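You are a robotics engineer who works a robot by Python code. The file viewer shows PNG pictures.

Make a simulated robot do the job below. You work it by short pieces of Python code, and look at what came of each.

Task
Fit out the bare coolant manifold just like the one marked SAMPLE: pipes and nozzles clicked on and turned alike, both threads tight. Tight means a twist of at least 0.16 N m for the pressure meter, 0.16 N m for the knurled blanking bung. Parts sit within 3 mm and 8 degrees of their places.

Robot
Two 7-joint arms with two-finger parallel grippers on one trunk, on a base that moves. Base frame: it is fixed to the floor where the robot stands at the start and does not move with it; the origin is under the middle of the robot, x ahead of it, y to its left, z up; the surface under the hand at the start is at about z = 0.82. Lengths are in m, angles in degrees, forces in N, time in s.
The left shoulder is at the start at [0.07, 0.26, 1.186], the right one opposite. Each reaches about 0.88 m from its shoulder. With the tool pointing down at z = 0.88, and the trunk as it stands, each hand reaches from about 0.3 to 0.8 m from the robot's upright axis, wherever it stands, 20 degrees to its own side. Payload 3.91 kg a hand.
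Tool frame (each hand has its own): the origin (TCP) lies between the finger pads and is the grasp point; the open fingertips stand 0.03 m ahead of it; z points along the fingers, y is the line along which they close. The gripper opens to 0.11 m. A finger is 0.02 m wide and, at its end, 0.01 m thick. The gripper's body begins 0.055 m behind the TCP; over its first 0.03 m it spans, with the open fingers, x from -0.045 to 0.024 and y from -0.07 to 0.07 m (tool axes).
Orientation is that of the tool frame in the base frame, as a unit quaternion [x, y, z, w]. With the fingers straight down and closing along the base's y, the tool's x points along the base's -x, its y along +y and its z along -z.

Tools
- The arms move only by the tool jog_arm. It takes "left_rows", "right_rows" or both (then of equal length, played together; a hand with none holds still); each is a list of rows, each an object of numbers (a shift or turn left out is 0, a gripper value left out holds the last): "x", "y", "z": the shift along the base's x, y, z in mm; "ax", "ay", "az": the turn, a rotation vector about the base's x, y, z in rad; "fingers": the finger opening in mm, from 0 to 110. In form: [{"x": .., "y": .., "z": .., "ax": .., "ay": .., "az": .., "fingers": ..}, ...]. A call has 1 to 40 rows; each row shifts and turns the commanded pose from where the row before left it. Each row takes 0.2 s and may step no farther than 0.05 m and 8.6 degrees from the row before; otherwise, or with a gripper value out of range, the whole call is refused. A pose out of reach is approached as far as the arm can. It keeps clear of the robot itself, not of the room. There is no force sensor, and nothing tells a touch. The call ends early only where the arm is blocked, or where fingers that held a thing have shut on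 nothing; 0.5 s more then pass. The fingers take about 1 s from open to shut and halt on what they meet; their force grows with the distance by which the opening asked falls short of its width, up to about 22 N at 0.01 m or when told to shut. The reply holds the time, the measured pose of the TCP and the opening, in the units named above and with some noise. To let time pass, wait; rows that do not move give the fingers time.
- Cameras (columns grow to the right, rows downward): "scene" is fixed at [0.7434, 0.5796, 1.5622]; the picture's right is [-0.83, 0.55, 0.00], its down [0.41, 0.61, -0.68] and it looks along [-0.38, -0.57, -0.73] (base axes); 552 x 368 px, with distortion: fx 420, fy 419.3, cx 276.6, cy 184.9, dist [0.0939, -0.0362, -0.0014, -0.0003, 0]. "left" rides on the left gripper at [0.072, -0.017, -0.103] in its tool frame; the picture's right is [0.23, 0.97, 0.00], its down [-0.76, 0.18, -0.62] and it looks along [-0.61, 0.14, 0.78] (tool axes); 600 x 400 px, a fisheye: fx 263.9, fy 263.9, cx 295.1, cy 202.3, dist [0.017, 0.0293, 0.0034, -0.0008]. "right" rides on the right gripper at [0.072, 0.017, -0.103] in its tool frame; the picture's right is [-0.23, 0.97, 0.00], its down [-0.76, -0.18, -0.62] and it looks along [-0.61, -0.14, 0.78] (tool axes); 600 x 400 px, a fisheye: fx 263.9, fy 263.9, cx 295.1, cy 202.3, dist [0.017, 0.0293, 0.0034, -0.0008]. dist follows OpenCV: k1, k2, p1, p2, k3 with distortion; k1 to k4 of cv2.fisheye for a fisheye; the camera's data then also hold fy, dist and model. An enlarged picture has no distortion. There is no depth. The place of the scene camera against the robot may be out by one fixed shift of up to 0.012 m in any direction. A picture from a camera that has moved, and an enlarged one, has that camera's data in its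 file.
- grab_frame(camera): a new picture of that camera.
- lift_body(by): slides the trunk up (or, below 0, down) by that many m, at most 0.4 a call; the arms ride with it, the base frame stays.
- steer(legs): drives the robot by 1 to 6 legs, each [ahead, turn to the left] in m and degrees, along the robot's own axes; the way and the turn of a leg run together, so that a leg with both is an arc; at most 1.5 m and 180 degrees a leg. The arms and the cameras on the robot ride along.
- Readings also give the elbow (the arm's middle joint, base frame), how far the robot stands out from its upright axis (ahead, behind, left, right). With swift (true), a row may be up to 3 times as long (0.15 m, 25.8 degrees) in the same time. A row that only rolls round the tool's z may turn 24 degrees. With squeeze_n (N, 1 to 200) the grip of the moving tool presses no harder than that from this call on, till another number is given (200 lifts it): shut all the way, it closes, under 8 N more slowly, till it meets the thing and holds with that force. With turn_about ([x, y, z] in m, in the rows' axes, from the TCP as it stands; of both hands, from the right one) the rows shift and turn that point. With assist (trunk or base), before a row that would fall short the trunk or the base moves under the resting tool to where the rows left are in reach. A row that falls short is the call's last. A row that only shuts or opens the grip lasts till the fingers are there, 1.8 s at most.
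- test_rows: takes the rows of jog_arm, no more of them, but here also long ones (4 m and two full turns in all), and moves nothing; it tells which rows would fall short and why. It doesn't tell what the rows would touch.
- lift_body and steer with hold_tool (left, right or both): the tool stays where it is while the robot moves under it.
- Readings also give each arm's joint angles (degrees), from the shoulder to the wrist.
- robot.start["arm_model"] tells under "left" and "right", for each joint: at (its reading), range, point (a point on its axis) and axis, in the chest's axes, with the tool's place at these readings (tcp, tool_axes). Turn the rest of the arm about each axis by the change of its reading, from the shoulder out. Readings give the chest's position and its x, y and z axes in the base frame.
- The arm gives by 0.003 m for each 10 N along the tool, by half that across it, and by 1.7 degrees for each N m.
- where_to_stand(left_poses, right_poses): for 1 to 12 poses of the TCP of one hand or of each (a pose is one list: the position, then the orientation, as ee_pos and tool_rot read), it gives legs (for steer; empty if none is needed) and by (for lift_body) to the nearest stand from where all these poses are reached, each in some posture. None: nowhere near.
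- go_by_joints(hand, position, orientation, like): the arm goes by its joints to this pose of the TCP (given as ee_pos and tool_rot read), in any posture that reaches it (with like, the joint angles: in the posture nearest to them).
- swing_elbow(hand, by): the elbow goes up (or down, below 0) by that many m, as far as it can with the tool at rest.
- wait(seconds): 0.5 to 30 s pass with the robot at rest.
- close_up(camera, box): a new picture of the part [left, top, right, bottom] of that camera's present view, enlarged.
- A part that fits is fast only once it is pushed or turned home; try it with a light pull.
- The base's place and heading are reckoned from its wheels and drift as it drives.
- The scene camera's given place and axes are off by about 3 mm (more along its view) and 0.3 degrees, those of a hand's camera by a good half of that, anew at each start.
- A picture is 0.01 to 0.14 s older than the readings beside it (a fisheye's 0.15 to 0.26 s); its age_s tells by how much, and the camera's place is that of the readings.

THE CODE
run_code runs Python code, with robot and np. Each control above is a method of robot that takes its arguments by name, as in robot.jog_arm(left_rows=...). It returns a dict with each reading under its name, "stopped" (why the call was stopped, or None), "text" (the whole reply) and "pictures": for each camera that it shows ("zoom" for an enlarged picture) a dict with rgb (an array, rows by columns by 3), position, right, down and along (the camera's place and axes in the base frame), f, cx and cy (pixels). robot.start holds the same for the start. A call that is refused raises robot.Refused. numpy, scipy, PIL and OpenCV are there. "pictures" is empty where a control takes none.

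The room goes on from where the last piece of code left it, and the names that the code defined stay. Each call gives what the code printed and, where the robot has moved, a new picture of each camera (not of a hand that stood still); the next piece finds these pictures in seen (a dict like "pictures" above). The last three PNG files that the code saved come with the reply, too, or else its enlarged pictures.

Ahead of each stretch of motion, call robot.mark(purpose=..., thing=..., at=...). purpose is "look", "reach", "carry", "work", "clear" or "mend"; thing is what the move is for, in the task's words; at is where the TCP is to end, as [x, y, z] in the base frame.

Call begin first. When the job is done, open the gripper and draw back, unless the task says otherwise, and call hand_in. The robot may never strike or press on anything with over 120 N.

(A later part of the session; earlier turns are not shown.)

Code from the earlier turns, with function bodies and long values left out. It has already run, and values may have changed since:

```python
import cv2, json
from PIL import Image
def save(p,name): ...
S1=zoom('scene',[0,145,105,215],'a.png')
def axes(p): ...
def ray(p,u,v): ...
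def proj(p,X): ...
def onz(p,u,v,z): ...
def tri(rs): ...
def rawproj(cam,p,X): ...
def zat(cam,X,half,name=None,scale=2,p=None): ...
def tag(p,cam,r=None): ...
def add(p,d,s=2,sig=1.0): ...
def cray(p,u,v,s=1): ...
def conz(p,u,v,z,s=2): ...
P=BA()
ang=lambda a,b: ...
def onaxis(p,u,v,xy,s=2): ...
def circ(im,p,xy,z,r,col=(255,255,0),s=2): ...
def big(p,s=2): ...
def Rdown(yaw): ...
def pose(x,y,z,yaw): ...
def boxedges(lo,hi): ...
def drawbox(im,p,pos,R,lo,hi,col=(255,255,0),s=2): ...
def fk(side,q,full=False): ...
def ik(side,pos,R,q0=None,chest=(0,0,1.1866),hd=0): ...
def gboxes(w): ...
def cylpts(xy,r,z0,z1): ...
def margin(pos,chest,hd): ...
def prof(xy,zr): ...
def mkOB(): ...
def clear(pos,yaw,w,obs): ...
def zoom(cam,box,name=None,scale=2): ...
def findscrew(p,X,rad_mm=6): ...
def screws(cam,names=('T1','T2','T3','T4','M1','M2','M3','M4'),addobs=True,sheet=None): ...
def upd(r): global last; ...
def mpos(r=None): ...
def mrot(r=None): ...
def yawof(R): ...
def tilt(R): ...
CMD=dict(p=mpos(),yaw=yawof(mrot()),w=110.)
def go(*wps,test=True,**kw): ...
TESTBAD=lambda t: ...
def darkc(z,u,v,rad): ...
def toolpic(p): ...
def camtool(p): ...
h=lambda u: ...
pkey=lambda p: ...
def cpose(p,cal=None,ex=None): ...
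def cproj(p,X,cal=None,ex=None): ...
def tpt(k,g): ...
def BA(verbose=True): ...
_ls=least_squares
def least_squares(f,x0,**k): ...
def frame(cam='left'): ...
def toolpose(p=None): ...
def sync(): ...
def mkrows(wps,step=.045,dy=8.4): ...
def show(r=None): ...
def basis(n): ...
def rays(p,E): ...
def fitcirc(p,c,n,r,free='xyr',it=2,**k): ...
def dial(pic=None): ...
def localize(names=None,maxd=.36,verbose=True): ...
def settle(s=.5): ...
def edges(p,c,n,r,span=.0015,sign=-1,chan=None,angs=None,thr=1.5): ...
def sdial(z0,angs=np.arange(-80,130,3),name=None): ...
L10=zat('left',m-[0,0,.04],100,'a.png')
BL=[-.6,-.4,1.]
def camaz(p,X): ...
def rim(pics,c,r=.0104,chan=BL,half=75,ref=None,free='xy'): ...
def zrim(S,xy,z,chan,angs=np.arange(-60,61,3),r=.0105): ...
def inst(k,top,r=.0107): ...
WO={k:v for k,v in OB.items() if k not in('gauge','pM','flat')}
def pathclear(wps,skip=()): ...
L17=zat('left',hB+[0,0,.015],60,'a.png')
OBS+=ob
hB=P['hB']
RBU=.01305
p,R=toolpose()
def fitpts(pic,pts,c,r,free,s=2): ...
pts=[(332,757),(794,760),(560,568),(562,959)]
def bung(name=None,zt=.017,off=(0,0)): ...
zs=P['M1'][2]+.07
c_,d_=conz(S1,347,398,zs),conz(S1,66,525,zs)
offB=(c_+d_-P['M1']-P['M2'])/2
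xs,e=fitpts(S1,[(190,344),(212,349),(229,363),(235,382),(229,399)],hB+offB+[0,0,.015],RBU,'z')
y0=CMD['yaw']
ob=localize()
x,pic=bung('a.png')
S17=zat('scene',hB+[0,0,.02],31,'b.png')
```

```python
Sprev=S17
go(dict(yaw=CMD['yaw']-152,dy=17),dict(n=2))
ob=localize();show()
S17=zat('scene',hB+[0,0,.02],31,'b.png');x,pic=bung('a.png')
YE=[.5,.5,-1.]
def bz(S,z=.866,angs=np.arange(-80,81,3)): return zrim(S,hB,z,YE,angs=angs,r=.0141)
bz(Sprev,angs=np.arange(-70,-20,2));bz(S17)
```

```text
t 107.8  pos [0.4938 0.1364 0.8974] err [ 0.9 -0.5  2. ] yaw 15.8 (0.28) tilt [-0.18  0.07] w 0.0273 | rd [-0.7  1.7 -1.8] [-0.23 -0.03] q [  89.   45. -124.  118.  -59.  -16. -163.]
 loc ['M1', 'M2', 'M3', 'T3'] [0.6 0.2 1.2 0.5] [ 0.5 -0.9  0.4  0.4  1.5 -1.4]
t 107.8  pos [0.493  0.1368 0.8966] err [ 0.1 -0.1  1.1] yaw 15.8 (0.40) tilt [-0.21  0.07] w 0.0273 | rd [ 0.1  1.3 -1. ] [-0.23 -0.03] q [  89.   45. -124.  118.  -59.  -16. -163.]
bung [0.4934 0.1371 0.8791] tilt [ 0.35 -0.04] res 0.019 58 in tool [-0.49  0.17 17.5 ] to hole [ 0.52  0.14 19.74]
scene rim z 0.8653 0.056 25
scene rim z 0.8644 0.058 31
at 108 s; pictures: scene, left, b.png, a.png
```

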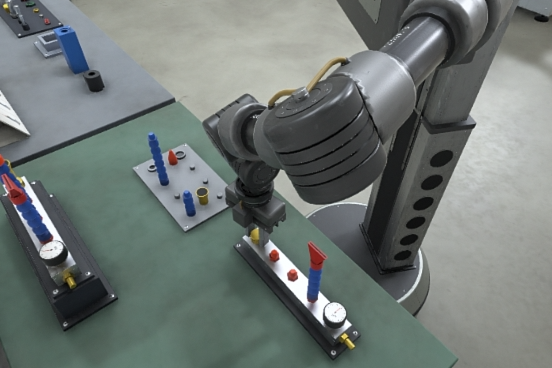

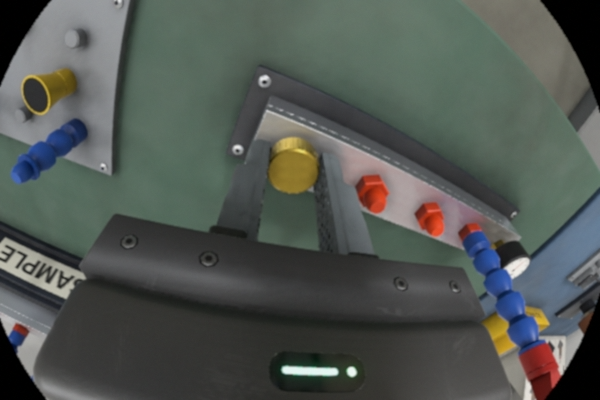

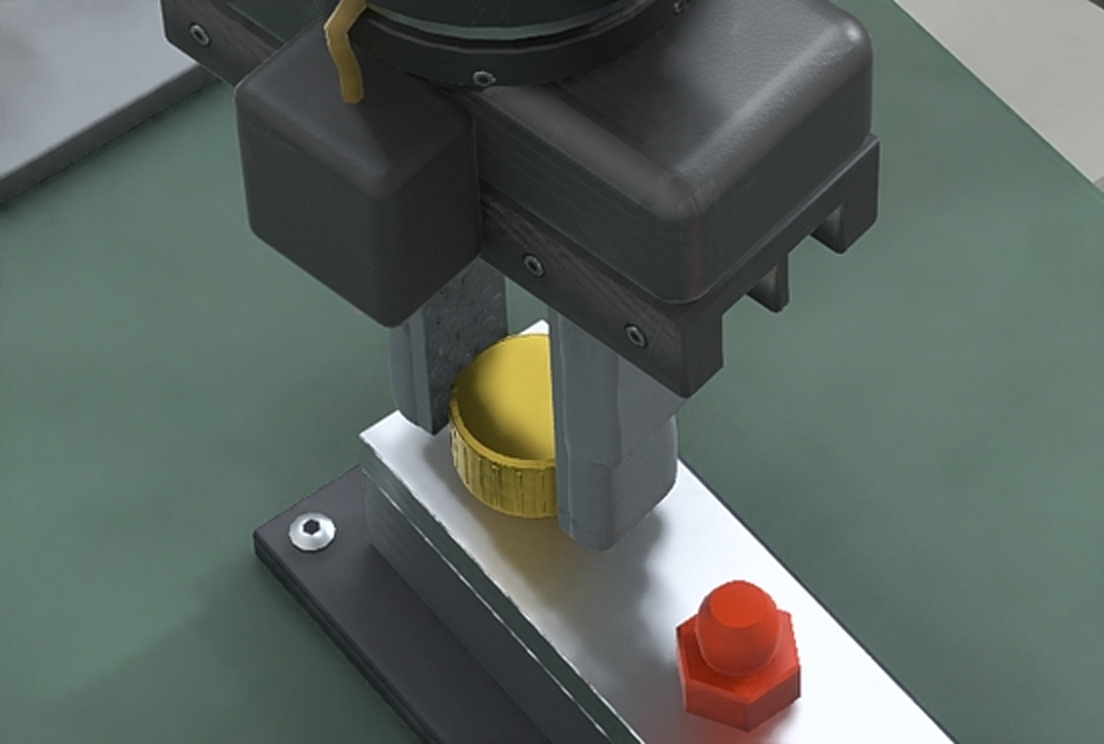

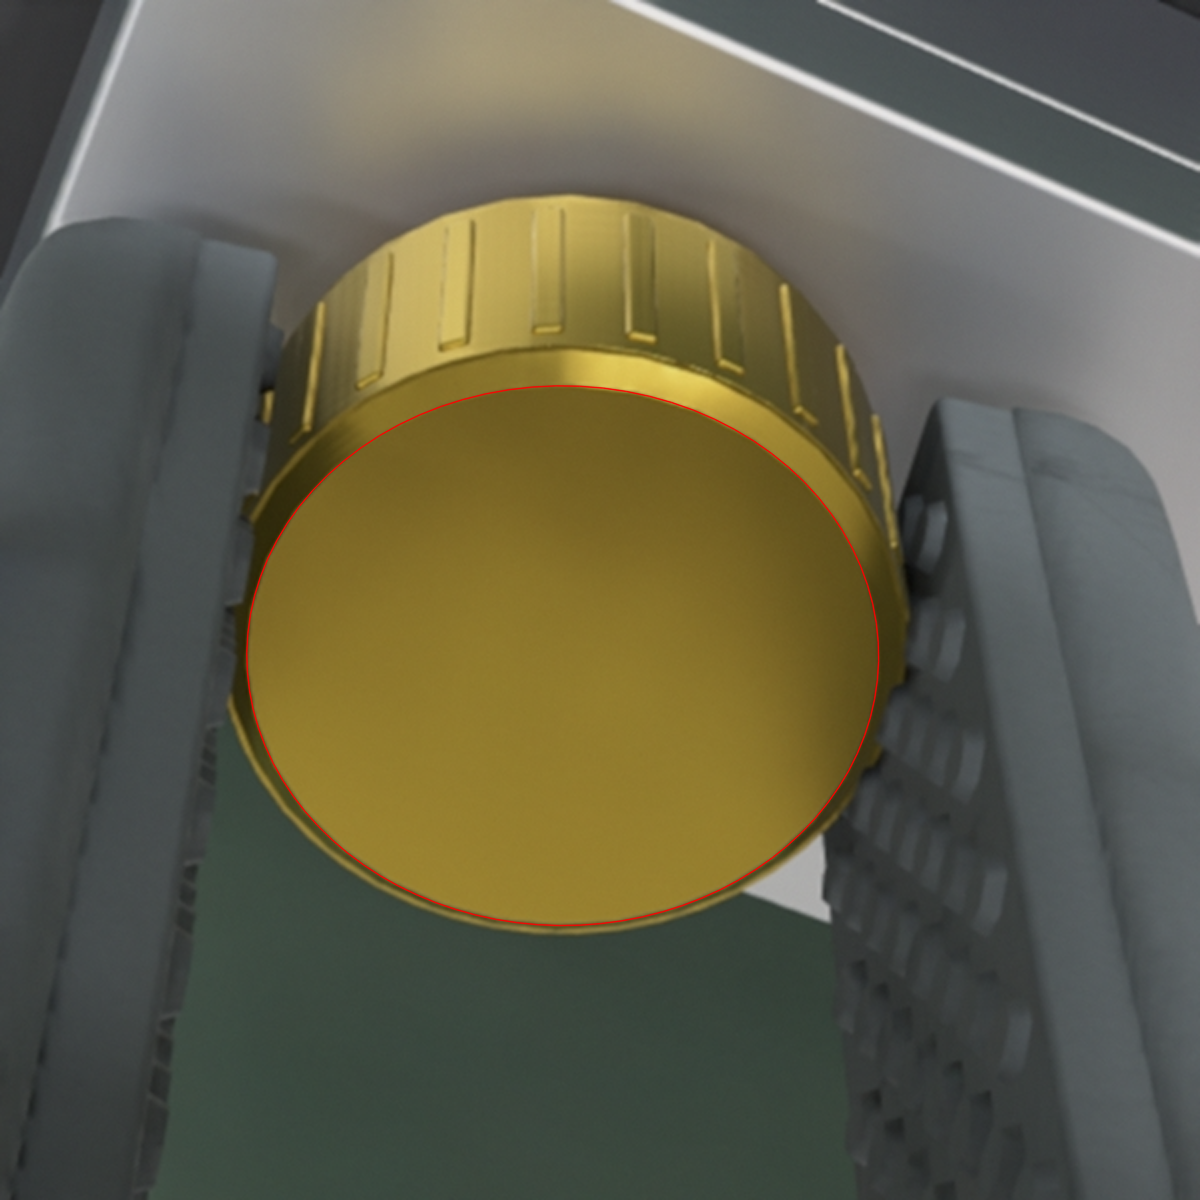

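```python
def bstroke(turn,dz,sq=16,back=326):
    y0=CMD['yaw']+back
    go(dict(w=40),dict(yaw=y0,dy=23.5),dict(w=0),dict(d=[0,0,-dz],yaw=y0-8),dict(yaw=y0-turn,dy=20),dict(n=2),squeeze_n=sq)
bstroke(326,.001)
ob=localize();show()
S17=zat('scene',hB+[0,0,.02],31,'b.png',scale=1);x,pic=bung(zt=.0175);bz(S17,.863);Image.fromarray(pic['rgb']).save('a.png')
```

```text
t 116.2  pos [0.493  0.1366 0.8931] err [ 0.2 -0.2 -1.3] yaw 15.8 (-0.16) tilt [-0.2  -0.07] w 0.027 | rd [ 0.9  1.5 -0.4] [-0.11 -0.02] q [  89.   44. -125.  118.  -58.  -16. -163.]
 loc ['M1', 'M2', 'M3', 'T3'] [0.3 0.3 0.3 0.1] [ 0.1  0.5 -0.4 -0.2  0.5 -0.1]
t 116.2  pos [0.4931 0.1368 0.8938] err [ 0.2 -0.  -0.7] yaw 15.8 (-0.13) tilt [-0.2  -0.05] w 0.027 | rd [ 0.8  1.3 -1.1] [-0.11 -0.02] q [  89.   44. -125.  118.  -58.  -16. -163.]
bung [0.4921 0.1369 0.8775] tilt [-1.73 -1.46] res 0.076 43 in tool [ 0.9   0.31 16.35] to hole [-0.76 -0.11 18.11]
scene rim z 0.8629 0.058 31
at 116 s; pictures: scene, b.png, a.png
```

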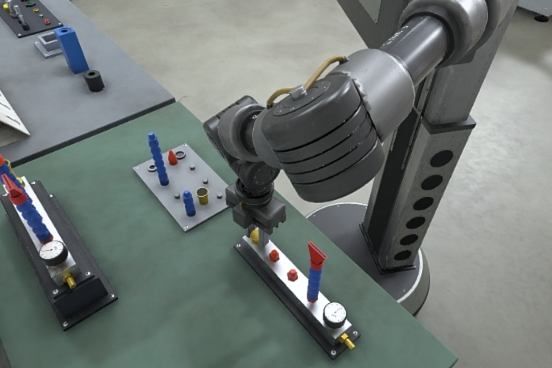

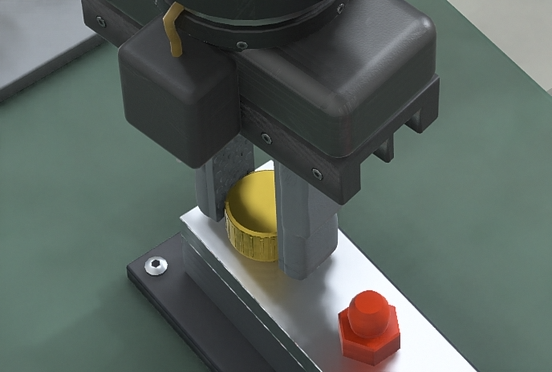

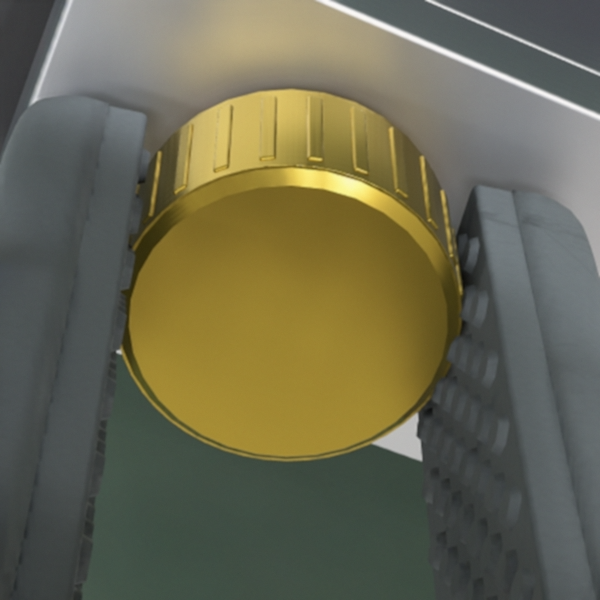

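```python
bstroke(326,.0015)
ob=localize();show()
S17=zat('scene',hB+[0,0,.02],31,'b.png',scale=1);x,pic=bung(zt=.0175);bz(S17,.8615);Image.fromarray(pic['rgb']).save('a.png')
```

```text
t 124.8  pos [0.493  0.1362 0.8935] err [ 0.1 -0.6  0.5] yaw 15.8 (0.08) tilt [0.04 0.06] w 0.0274 | rd [ 0.2  2.5 -0.1] [0. 0.] q [  89.   45. -124.  118.  -58.  -16. -163.]
 loc ['M1', 'M2', 'M3', 'T3'] [0.8 0.1 0.7 0.8] [ 0.2  0.1  0.5 -0.1  1.7 -0.4]
t 124.8  pos [0.4932 0.1368 0.8932] err [ 0.3 -0.   0.2] yaw 15.8 (0.16) tilt [0.02 0.12] w 0.0274 | rd [0.  1.9 0.2] [0. 0.] q [  89.   45. -124.  118.  -58.  -16. -163.]
bung [0.4931 0.1371 0.876 ] tilt [-0.64  0.15] res 0.031 58 in tool [ 0.03  0.22 17.24] to hole [ 0.23  0.09 16.62]
scene rim z 0.8613 0.066 30
at 125 s; pictures: scene, b.png, a.png
```

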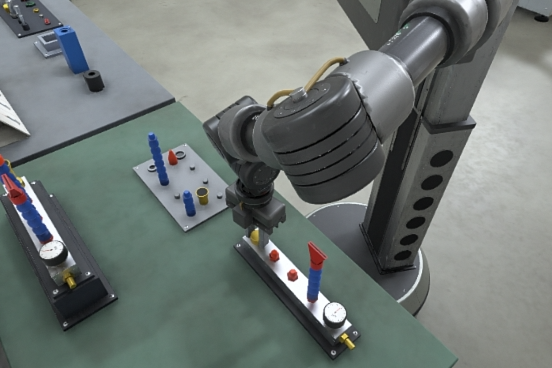

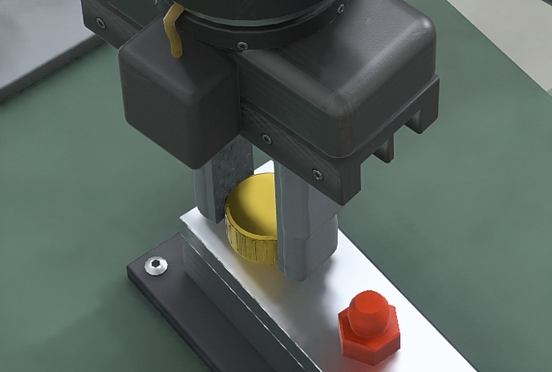

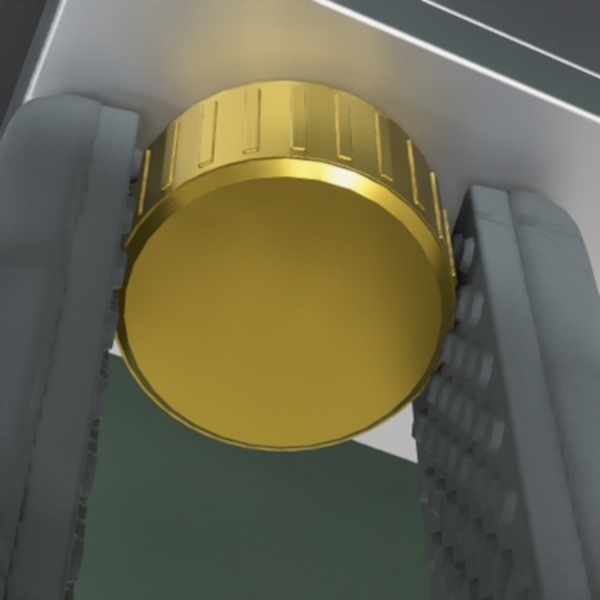

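```python
y0=CMD['yaw']+210
go(dict(w=40),dict(yaw=y0,dy=23.5),dict(w=0),dict(d=[0,0,-.0006],yaw=y0-8),dict(yaw=y0-108,dy=20),dict(yaw=y0-138,dy=6),dict(n=2),squeeze_n=200)
ob=localize();show()
S17=zat('scene',hB+[0,0,.02],31,'b.png',scale=2);x,picA=bung(zt=.0175);bz(S17,.8607);Image.fromarray(picA['rgb']).save('a.png')
```

```text
t 130.8  pos [0.4918 0.1376 0.893 ] err [-1.1  0.7  0.7] yaw 87.8 (0.65) tilt [-0.12 -0.08] w 0.0268 | rd [ 1.7 -0.5 -0.6] [-0.08 -0.08] q [  86.   46. -120.  117.  -61.  -17.  -92.]
 loc ['M1', 'M2'] [0.8 0.5] [-1.1 -1.4 -0.2  0.5 -0.2 -0.5]
t 130.8  pos [0.4932 0.1366 0.8923] err [ 0.3 -0.3 -0.1] yaw 87.8 (0.66) tilt [-0.08 -0.1 ] w 0.0268 | rd [0.3 0.5 0.1] [-0.08 -0.08] q [  86.   46. -120.  117.  -61.  -17.  -92.]
bung [0.4933 0.134  0.8782] tilt [1.36 2.44] res 0.041 39 in tool [ 2.52 -0.26 14.1 ] to hole [ 0.46 -2.96 18.85]
scene rim z 0.8608 0.071 19
at 131 s; pictures: scene, left, b.png, a.png
```

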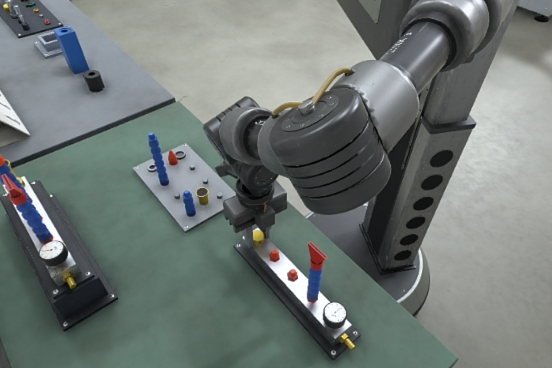

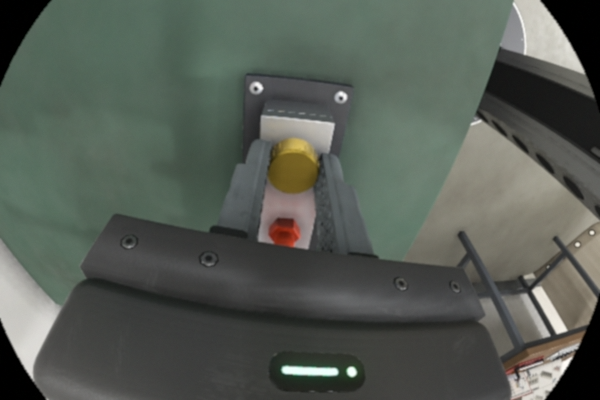

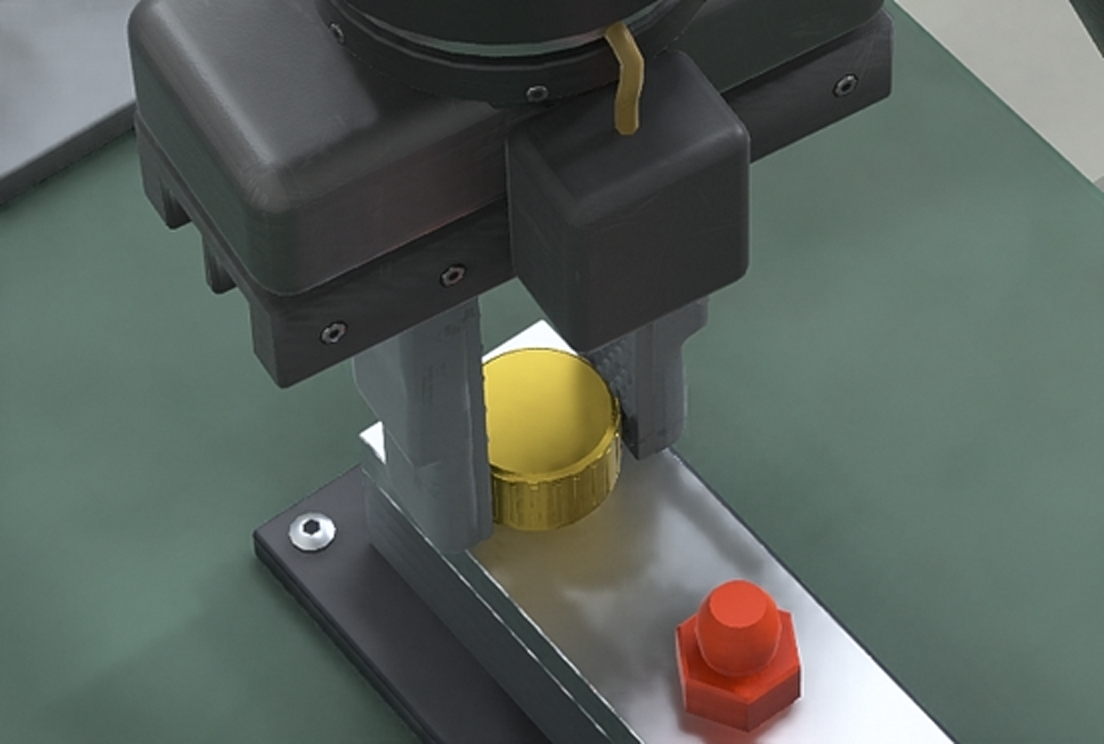

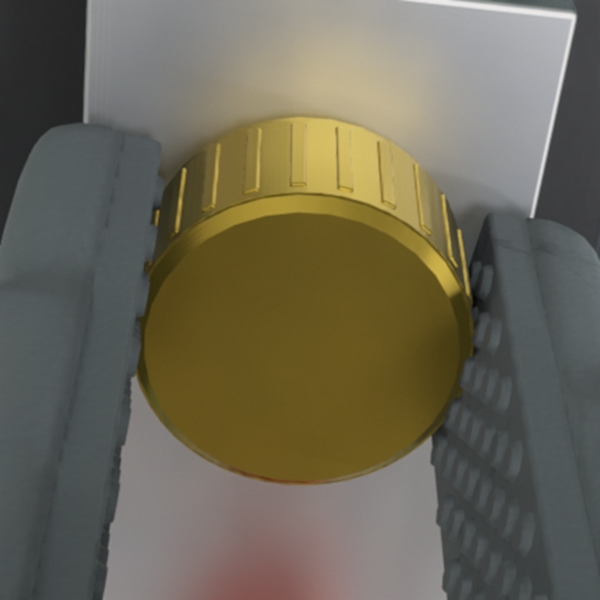

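```python
SA=S17
go(dict(yaw=CMD['yaw']-7,dy=2.4),dict(n=1))
SB=zat('scene',hB+[0,0,.02],31);x,picB=bung(zt=.0175)
cr=lambda S:cv2.resize(S['rgb'][160:280,210:330],None,fx=5,fy=5,interpolation=cv2.INTER_CUBIC)
Image.fromarray(np.vstack([np.hstack([cr(SA),cr(SB)]),np.hstack([picA['rgb'],picB['rgb']])])).save('a.png')
```

```text
t 131.7  pos [0.4934 0.1361 0.8934] err [ 0.6 -0.7  1.1] yaw 80.8 (0.84) tilt [-0.32 -0.07] w 0.0273 | rd [ 0.1  0.5 -1. ] [-0.17 -0.15] q [  86.   46. -120.  117.  -61.  -16.  -98.]
bung [0.4932 0.1365 0.8768] tilt [-1.9  -6.65] res 0.092 66 in tool [-0.4   0.23 16.69] to hole [ 0.32 -0.43 17.42]
at 132 s; pictures: scene, left, a.png
```

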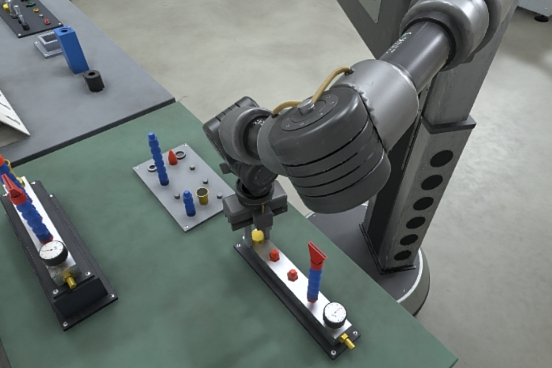

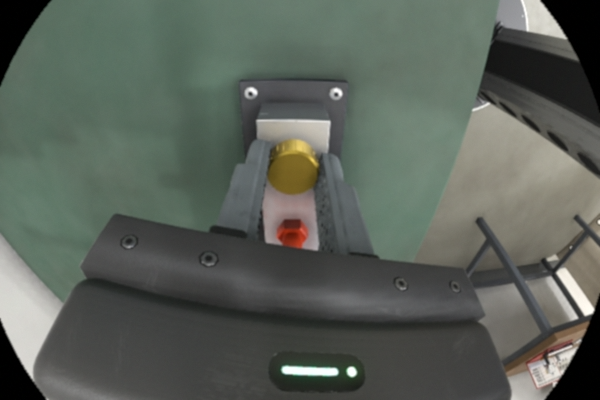

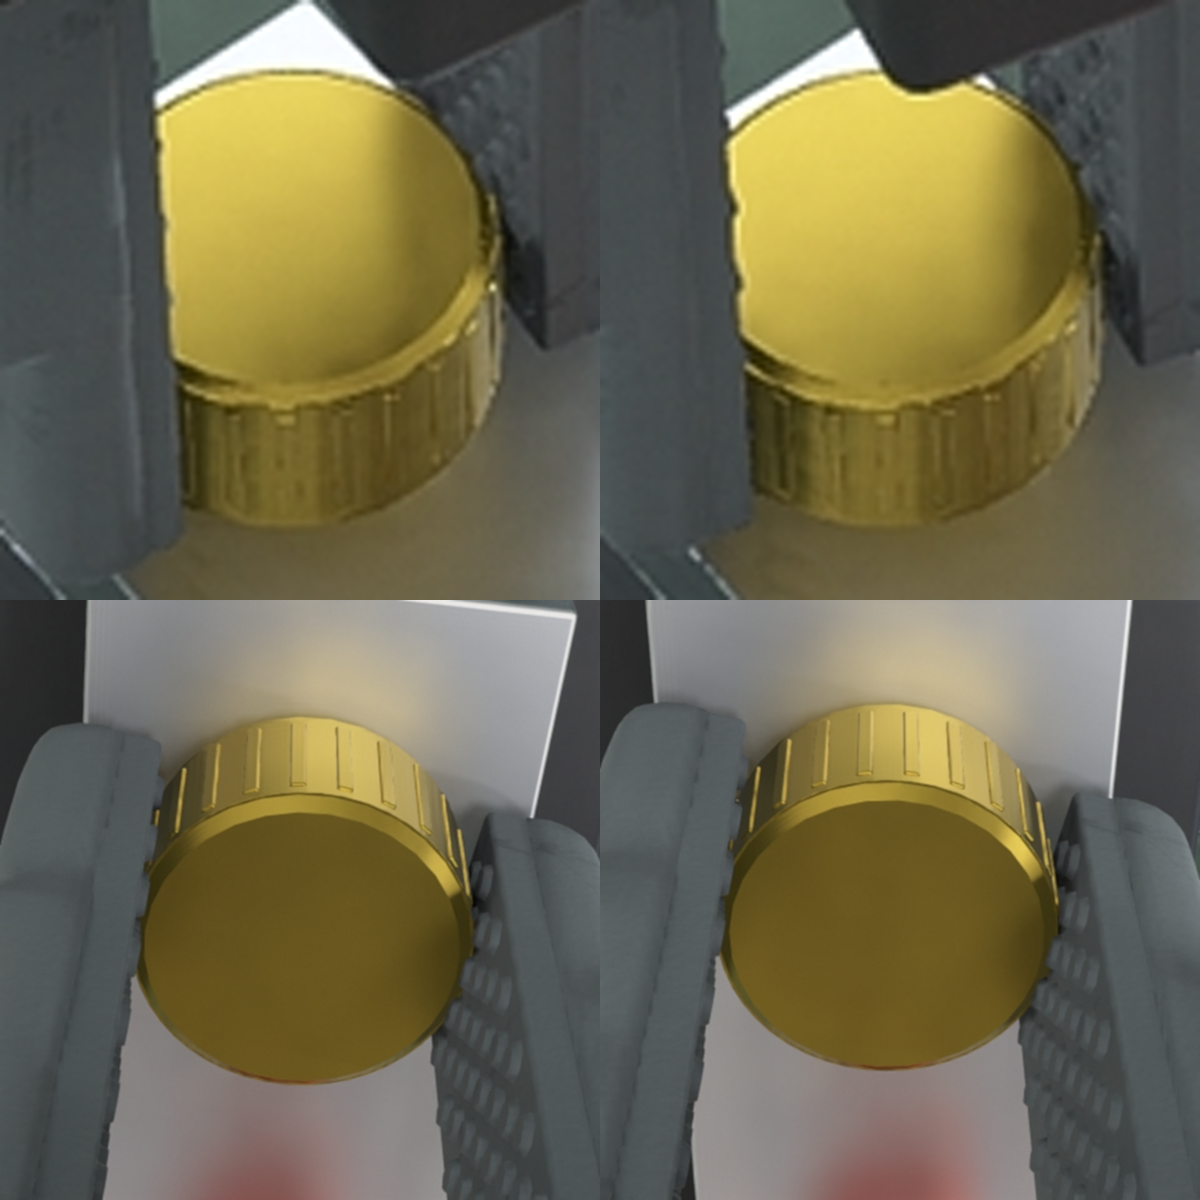

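```python
WO['bungM']=inst('hB',.876,.0145);s=P['pS'];n3=P['n3']
w1=[dict(w=42),dict(d=[0,0,.03],step=.016)]
w2=[dict(p=[.505,.11,.942],yaw=74),dict(p=[s[0]-.003,s[1]+.01,.948],yaw=47),dict(p=[s[0]+.0005,s[1],.938],yaw=45),dict(p=[s[0]+.0005,s[1],.885],step=.02,w=36),dict(p=[s[0]+.0005,s[1],.876]),dict(n=2)]
assert pathclear(w1+w2)>=5
robot.mark(purpose='clear',thing='knurled blanking bung',at=[float(hB[0]),float(hB[1]),.922]);go(*w1)
robot.mark(purpose='reach',thing='short pipe',at=[float(s[0]),float(s[1]),.876]);go(*w2)
ob=localize();show();zT=.827
L18=zat('left',s-[0,0,.04],80,'a.png',scale=1)
X=rim([L18],np.r_[s[:2],zT],r=.0105,ref=s)
```

```text
[('bungM', 7), ('bungM', 7), ('bungM', 18), ('pS', 17), ('pS', 17), ('pS', 7), ('pS', 7), ('pS', 7)]
t 133.0  pos [0.4951 0.136  0.9227] err [ 2.2 -0.9  0.3] yaw 80.8 (0.30) tilt [-0.22 -0.09] w 0.0422 | rd [-1.8  1.  -0.6] [-0.26 -0.22] q [  91.   47. -120.  121.  -63.  -14.  -96.]
t 135.5  pos [ 0.5672 -0.0275  0.8759] err [ 0.6 -0.6 -0.1] yaw 45.0 (0.14) tilt [-0.1 -0. ] w 0.0358 | rd [-0.4  0.2  0.7] [-0.21 -0.09] q [  86.   20. -121.   86.  -58.   -1. -136.]
 loc ['M1', 'M2', 'T2'] [0.2 0.1 0.2] [ 0.2 -0.3 -0.5  0.1  0.1  0.1]
t 135.5  pos [ 0.5668 -0.0278  0.8761] err [ 0.2 -0.9  0.1] yaw 45.0 (0.15) tilt [-0.11 -0.  ] w 0.0358 | rd [0.  0.5 0.5] [-0.21 -0.09] q [  86.   20. -121.   86.  -58.   -1. -136.]
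   left [ 0.5664 -0.0267  0.827 ] 0.028 51 free r 0.0106
rim [ 0.5664 -0.0267  0.827 ] 0 in tool [-0.6  1.  49.1] ('to ref', array([  0.32,   0.27, -72.47]))
at 136 s; pictures: scene, left, a.png
```

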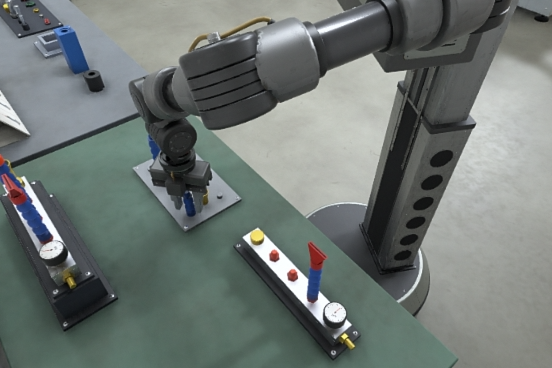

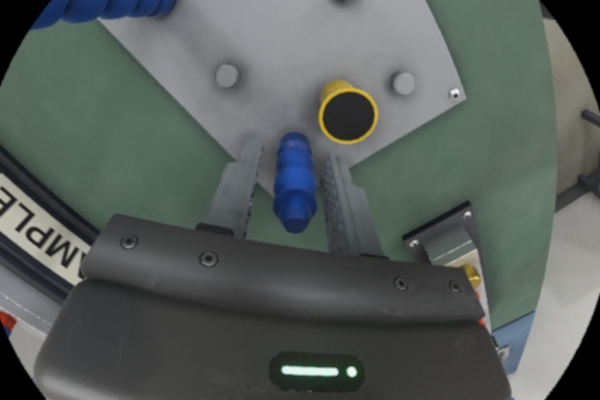

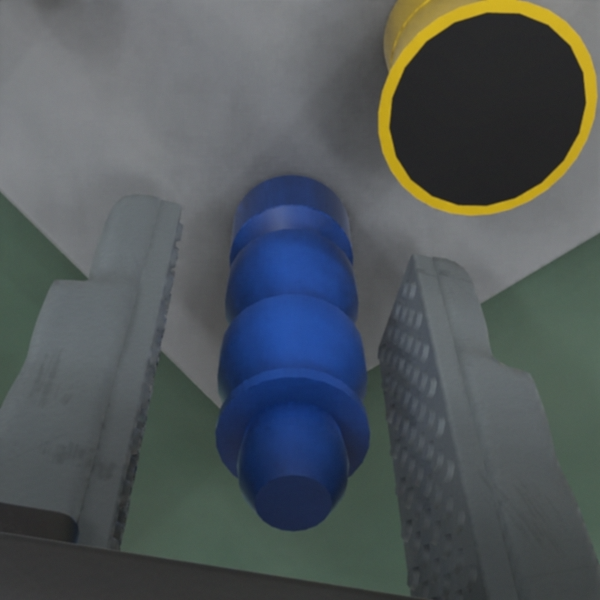

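```python
go(dict(d=[-.0003,.0007,0],w=28),dict(w=0));WO.pop('pS')
wps=[dict(d=[0,0,.02],step=.01),dict(d=[-.004,.012,.04],step=.025),dict(p=[.525,.09,.952],step=.04),dict(p=[n3[0]+.002,n3[1]-.008,.95],yaw=50,step=.04),dict(p=[n3[0],n3[1],.943]),dict(p=[n3[0],n3[1],.9355],step=.005),dict(n=3)]
assert pathclear(wps)>=5
robot.mark(purpose='carry',thing='short pipe',at=[float(n3[0]),float(n3[1]),.935]);go(*wps)
ob=localize();show()
L19=zat('left',n3+[0,0,.01],70,'a.png',scale=1);S19=zat('scene',n3+[0,0,.02],31,'b.png')
X=rim([L19,S19],toolpose()[0]-[0,0,.049],r=.0105,ref=n3)
```

```text
t 136.5  pos [ 0.5671 -0.0271  0.876 ] err [ 0.8 -0.8 -0. ] yaw 45.0 (0.21) tilt [-0.26  0.04] w 0.0184 | rd [-0.5  0.6 -1.4] [-0.21 -0.09] q [  86.   20. -121.   86.  -58.   -1. -136.]
[('flare', 14), ('flare', 15), ('flare', 49), ('n3', 38), ('n3', 32), ('n3', 24), ('n3', 24)]
t 139.8  pos [0.4902 0.1921 0.9348] err [ 2.3  0.4 -0.7] yaw 50.0 (0.01) tilt [-0.01  0.14] w 0.0184 | rd [-0.2  0.4  1.1] [0.06 0.15] q [  95.   55. -125.  125.  -63.  -14. -133.]
 loc ['M2', 'M3'] [0.5 0.6] [ 0.2 -0.  -0.7 -0.2 -0.2  0.8]
t 139.8  pos [0.4899 0.1918 0.9353] err [ 1.9  0.1 -0.2] yaw 50.0 (-0.03) tilt [-0.02  0.16] w 0.0184 | rd [0.1 0.7 0.6] [0.06 0.15] q [  95.   55. -125.  125.  -63.  -14. -133.]
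   left [0.4899 0.1923 0.8863] 0.014 51 free r 0.0105
   scene [0.4892 0.1912 0.8863] 0.045 51 free r 0.0106
rim [0.4896 0.1918 0.8874] [0.01, 0.01] in tool [ 0.2  0.1 47.9] ('to ref', array([1.66, 0.09, 5.82]))
at 140 s; pictures: scene, left, a.png, b.png
```

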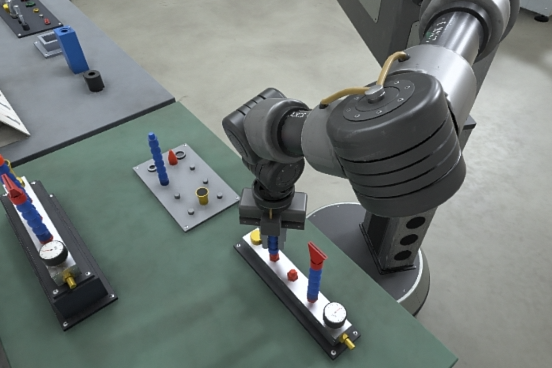

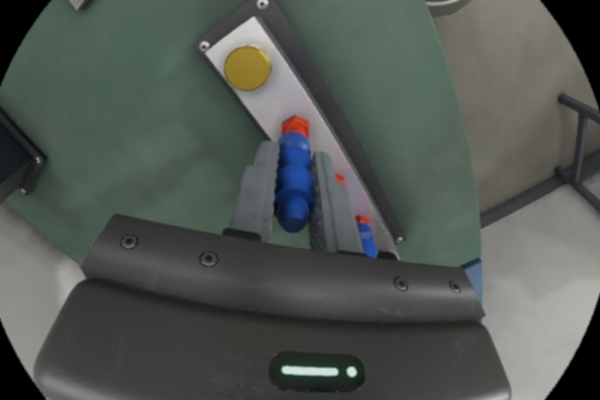

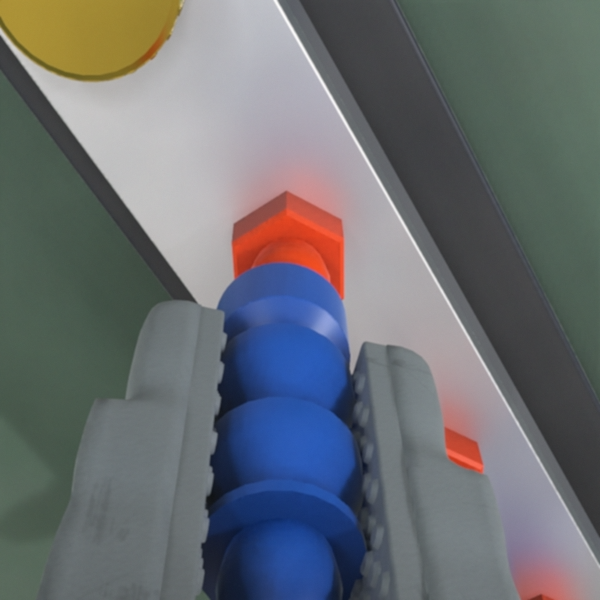

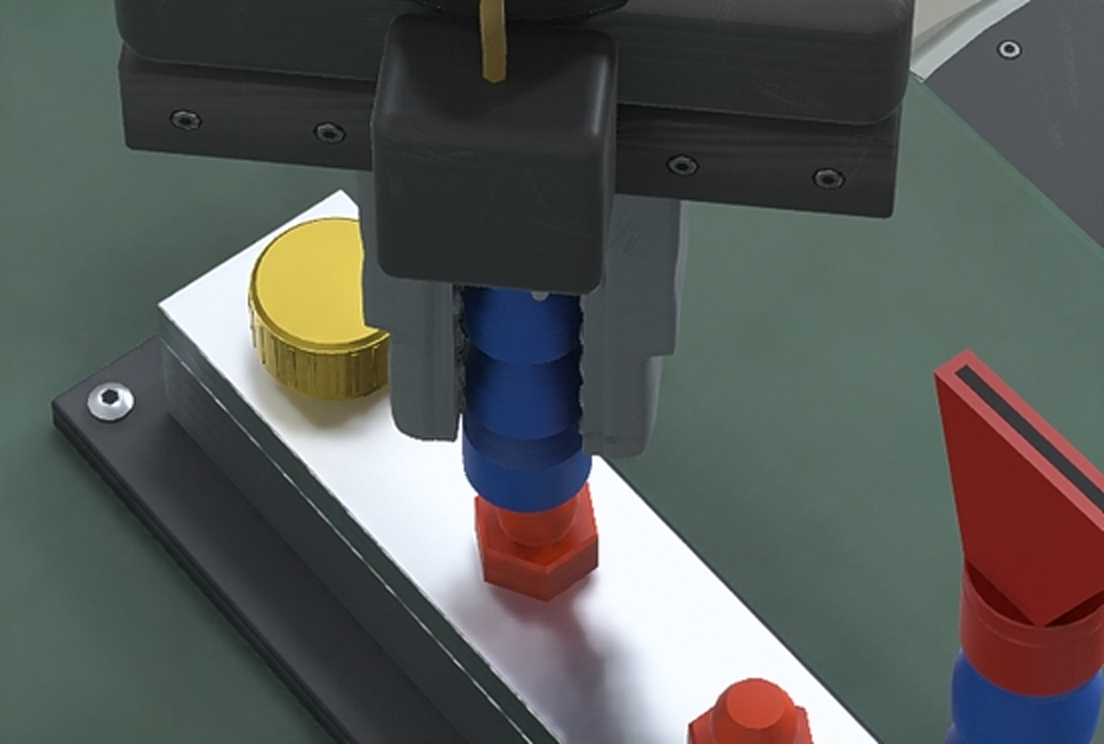

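```python
sync()
robot.mark(purpose='work',thing='short pipe',at=[float(n3[0]),float(n3[1]),.918])
go(dict(d=[-.0015,-.0001,-.002]),dict(d=[0,0,-.0155],step=.004),dict(d=[0,0,-.005],step=.0025),dict(n=2))
ob=localize();show()
S19=zat('scene',n3+[0,0,.02],31,'b.png');zrim(S19,n3,.8695,BL)
```

```text
t 141.7  pos [0.4885 0.1925 0.9183] err [0.1 0.8 5.6] yaw 50.0 (0.01) tilt [0.   0.04] w 0.0184 | rd [ 0.5  0.5 -0. ] [0. 0.] q [  90.   56. -122.  123.  -63.  -16. -135.]
 loc ['M2', 'M3'] [0.3 0.2] [ 0.  -0.6 -0.6  0.2 -0.2  0.4]
t 141.7  pos [0.4881 0.1918 0.9184] err [-0.3  0.   5.7] yaw 50.0 (-0.02) tilt [-0.01  0.03] w 0.0184 | rd [ 0.9  1.2 -0.1] [0. 0.] q [  90.   56. -122.  123.  -63.  -16. -135.]
scene rim z 0.8702 0.067 41
at 142 s; pictures: scene, left, b.png
```

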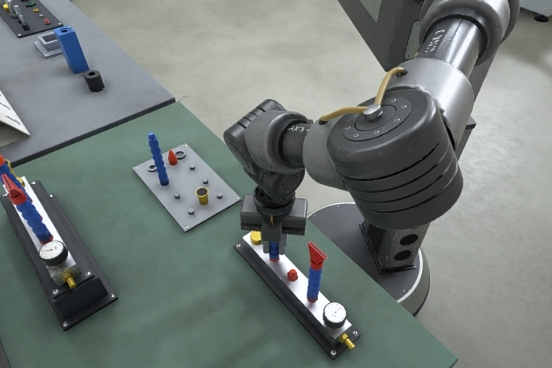

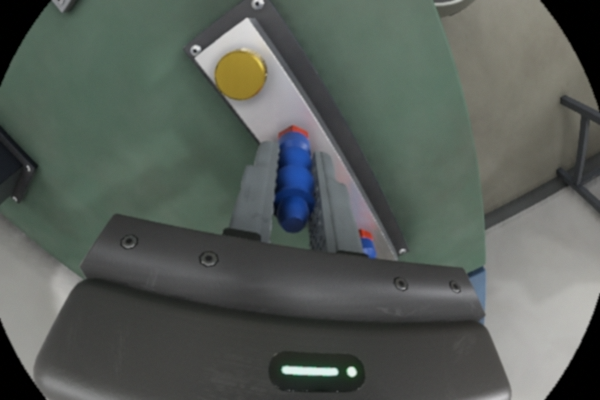

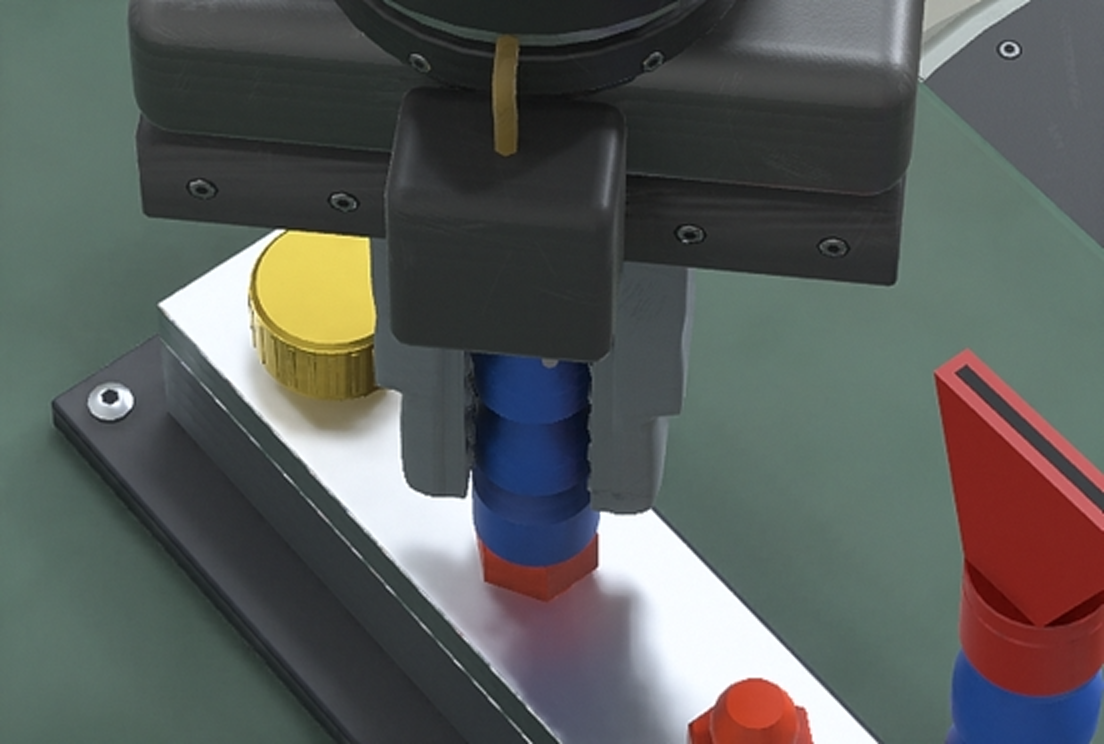

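```python
go(dict(d=[0,0,.0082],step=.003),dict(n=2))
ob=localize();show()
S19=zat('scene',n3+[0,0,.02],31,'b.png',scale=1);zrim(S19,n3,.8695,BL);print(n3)
```

```text
t 142.8  pos [0.4885 0.1926 0.9184] err [ 0.2  0.8 -2.5] yaw 50.0 (0.01) tilt [0.02 0.02] w 0.0184 | rd [ 0.5  0.4 -0.1] [0. 0.] q [  90.   56. -121.  123.  -63.  -16. -134.]
 loc ['M2', 'M3'] [0.4 0.3] [ 0.1 -0.7 -0.6  0.2 -0.2  0.5]
t 142.8  pos [0.488  0.1918 0.9185] err [-0.3  0.1 -2.5] yaw 50.0 (-0.02) tilt [0.   0.01] w 0.0184 | rd [ 1.   1.2 -0.2] [0. 0.] q [  90.   56. -121.  123.  -63.  -16. -134.]
scene rim z 0.8702 0.06 41
[0.488  0.1917 0.8816]
at 143 s; pictures: scene, b.png
```

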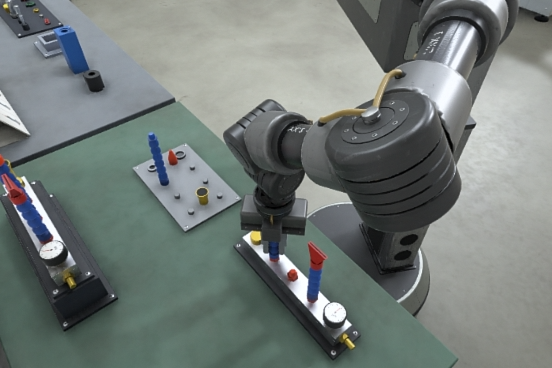

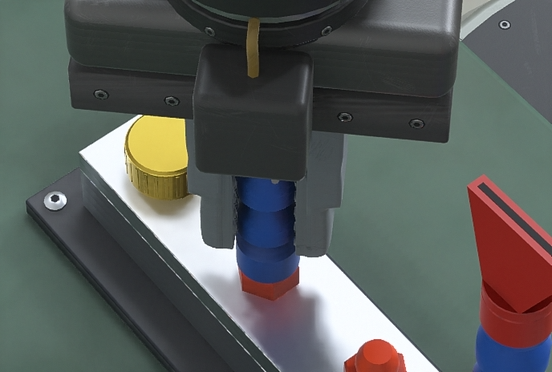

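```python
WO['n3']=inst('n3',.942);fl=P['flare']
w1=[dict(d=[0,0,-.0024]),dict(w=44),dict(d=[-.014,-.025,.02],step=.02)]
w2=[dict(p=[.478,.13,.945],yaw=48,step=.04),dict(p=[fl[0]-.002,fl[1]+.012,.915],yaw=36),dict(p=[fl[0],fl[1],.9],yaw=35),dict(p=[fl[0],fl[1],.871],step=.012),dict(n=3)]
assert pathclear(w1[1:]+w2)>=5
robot.mark(purpose='clear',thing='short pipe',at=[.474,.167,.938]);go(*w1)
robot.mark(purpose='reach',thing='yellow flared nozzle',at=[float(fl[0]),float(fl[1]),.871]);go(*w2)
ob=localize();show()
L20=zat('left',fl,55,'a.png',scale=1)
xf=fitcirc(L20,fl,[0,0,1],.0125,'xyr',sign=1,span=.002,it=3);p,R=toolpose();print(xf,fl,(R.inv().apply(xf[0][:3]-p)*1000).round(2));RF=xf[0][5]
print(fitcirc(L10,fl,[0,0,1],.0125,'xyr',sign=1,span=.002,it=3),fitcirc(L20,xf[0][:3],[0,0,1],RF,'xyzab',sign=1,span=.001))
S20=zat('scene',np.r_[n3[:2],.93],31,'b.png')
```

```text
[('n3', 12), ('n3', 9), ('n3', 13), ('flare', 23), ('flare', 12), ('flare', 8), ('flare', 8)]
t 144.3  pos [0.4725 0.1647 0.9379] err [-1.8 -2.  -0.7] yaw 50.0 (-0.07) tilt [0.09 0.02] w 0.0435 | rd [-0.3  1.9  0.7] [0.1  0.05] q [  92.   52. -120.  128.  -66.  -16. -125.]
t 146.7  pos [ 0.5253 -0.0427  0.8707] err [-1.8 -1.  -0.3] yaw 35.0 (0.24) tilt [-0.11 -0.37] w 0.0435 | rd [1.3 0.2 1.4] [-0.04 -0.25] q [  84.   19. -117.   92.  -61.   -7. -140.]
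 loc ['M1', 'T2'] [0.7 0.4] [-0.3  0.7 -0.5 -0.5  0.3  0. ]
t 146.7  pos [ 0.5257 -0.0427  0.8716] err [-1.5 -1.   0.6] yaw 35.0 (0.25) tilt [-0.11 -0.34] w 0.0435 | rd [0.9 0.2 0.5] [-0.04 -0.25] q [  84.   19. -117.   92.  -61.   -7. -140.]
(array([ 0.5275, -0.0419,  0.8617,  0.    ,  0.    ,  0.0126]), 0.037, 72) [ 0.5272 -0.0417  0.8617] [-2.02 -0.3   9.95]
(array([ 0.5273, -0.0417,  0.8617,  0.    ,  0.    ,  0.0124]), 0.048, 72) (array([ 0.5276, -0.0418,  0.8615, -0.0022, -0.0034,  0.0126]), 0.038, 72)
at 147 s; pictures: scene, left, a.png, b.png
```

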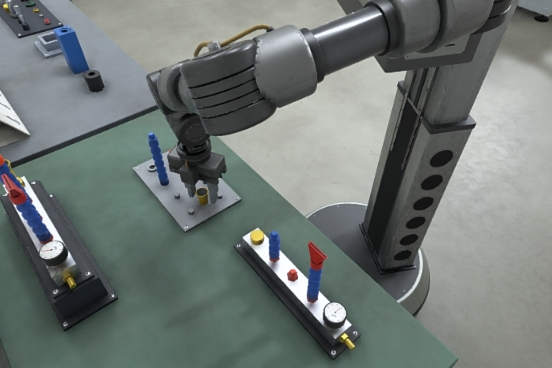

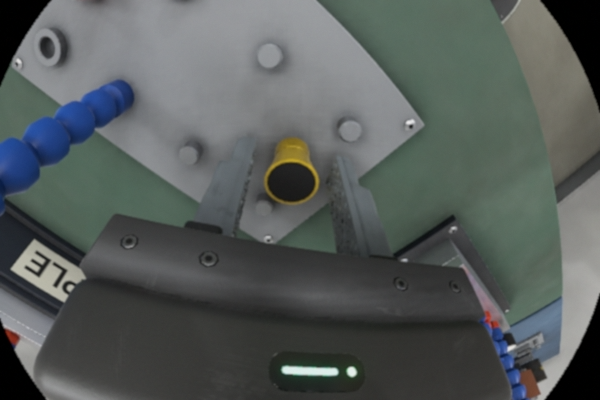

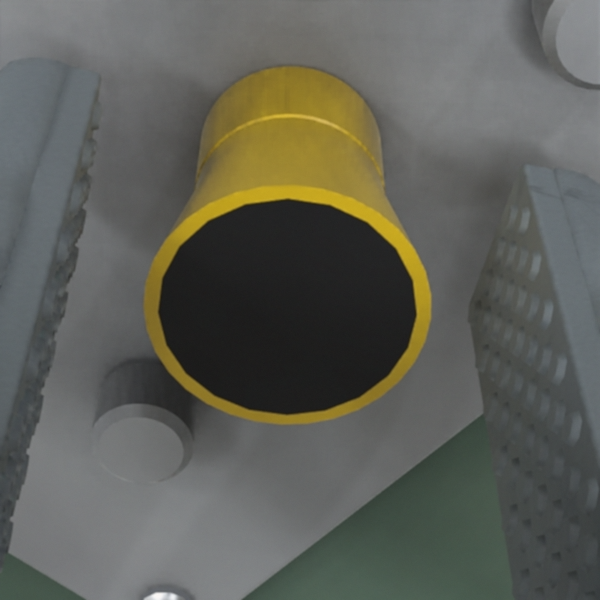

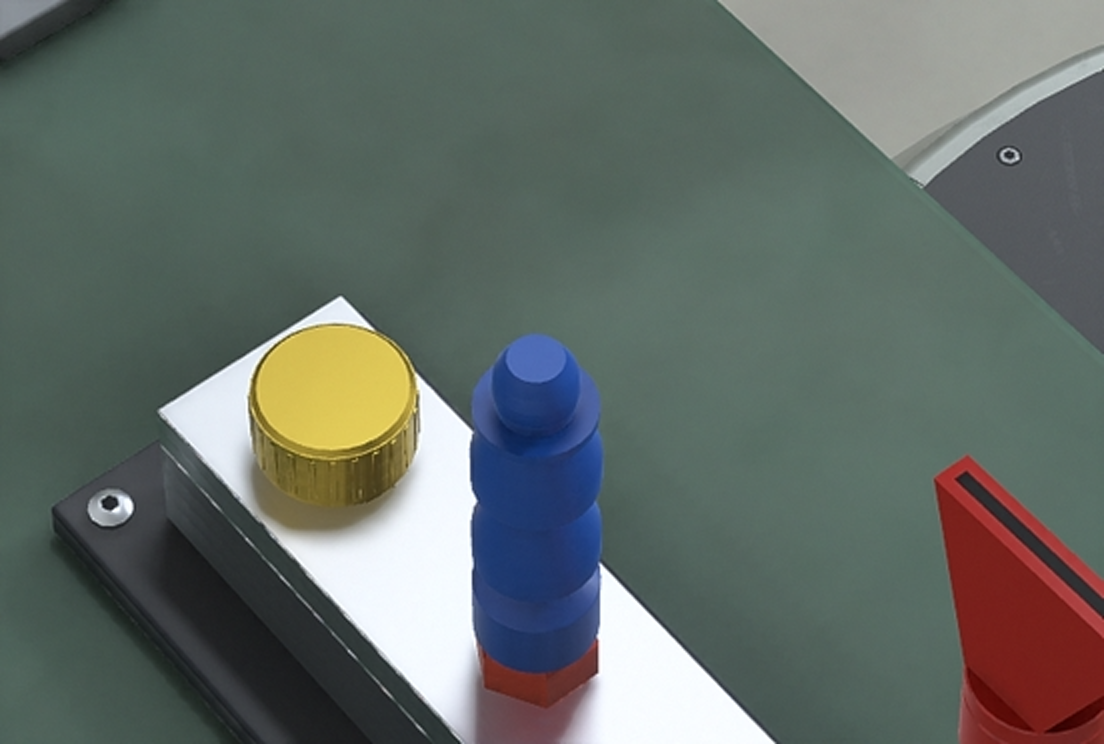

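```python
zz=onaxis(S20,536,358,n3);print('short top',zz,'bung top',fitcirc(S20,hB+[0,0,.016],[0,0,1],RBU,'z',span=.0005)[0][2]-hB[2]);t3=np.r_[n3[:2],zz[0]]
sync()
go(dict(d=[.0016,.0007,0],tv=np.radians([.2,0]),w=36),dict(w=0));WO.pop('flare')
wps=[dict(d=[0,0,.02],step=.008),dict(d=[-.003,.01,.04],step=.022),dict(p=[.50,.10,.995],step=.035,yaw=42),dict(p=[n3[0]+.001,n3[1]-.012,1.006],yaw=50,step=.03),dict(p=[n3[0],n3[1],1.0]),dict(p=[n3[0],n3[1],.9925],step=.005),dict(n=3)]
assert pathclear(wps)>=3
robot.mark(purpose='carry',thing='yellow flared nozzle',at=[float(n3[0]),float(n3[1]),.992]);go(*wps)
ob=localize();show()
def flare_meas():
    L=zat('left',t3+[0,0,.02],60,'a.png',scale=1);S=zat('scene',t3+[0,0,.01],31,'b.png')
    p,R=toolpose();X=rim([L,S],p-[0,0,.0445],r=.0105,chan=YE,half=60,ref=t3)
    x=fitcirc(L,p-[0,0,.01],[0,0,1],RF,'xy',sign=1,span=.002,it=3)[0];x,e,n=fitcirc(L,x[:3],[0,0,1],RF,'xyzab',sign=1,span=.001)
    print('mouth',x[:3],'tilt',np.degrees(x[3:5]).round(2),e,'in tool',(R.inv().apply(x[:3]-p)*1000).round(2));return X,L,S
X,L21,S21=flare_meas()
```

```text
short top (np.float64(0.9417), 0.12) bung top 0.01628571545956481
t 147.6  pos [ 0.5272 -0.0406  0.8706] err [-0.1  1.4 -1. ] yaw 35.3 (0.06) tilt [0.12 0.14] w 0.0262 | rd [1.5 0.6 0.7] [0.11 0.03] q [  84.   18. -117.   91.  -61.   -7. -140.]
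[('peg2', 11), ('peg2', 25), ('pL', 61), ('n3', 31), ('n3', 28), ('n3', 20), ('n3', 20)]
t 151.5  pos [0.4899 0.1931 0.9921] err [ 1.9  1.4 -0.4] yaw 50.0 (-0.30) tilt [0.1  0.25] w 0.0262 | rd [ 1.3  2.2 -0.6] [0.01 0.26] q [ 101.   58. -118.  130.  -72.   -8. -128.]
 loc ['M2'] [0.4] [ 1.1  0.2  0.5 -0.2  0.5  0.3]
t 151.5  pos [0.4891 0.1941 0.9918] err [ 1.1  2.3 -0.7] yaw 50.0 (-0.30) tilt [0.08 0.28] w 0.0262 | rd [ 2.1  1.2 -0.3] [0.01 0.26] q [ 101.   58. -118.  130.  -72.   -8. -128.]
   left [0.4893 0.1947 0.9473] 0.014 41 free r 0.0106
   scene [0.4882 0.1929 0.9473] 0.035 41 free r 0.0105
rim [0.4889 0.194  0.949 ] [0.01, 0.01] in tool [ 0.4  0.  42.8] ('to ref', array([0.92, 2.22, 7.33]))
mouth [0.4892 0.1944 0.9819] tilt [-0.06 -0.38] 0.039 in tool [-0.27  0.12  9.93]
at 152 s; pictures: scene, left, a.png, b.png
```

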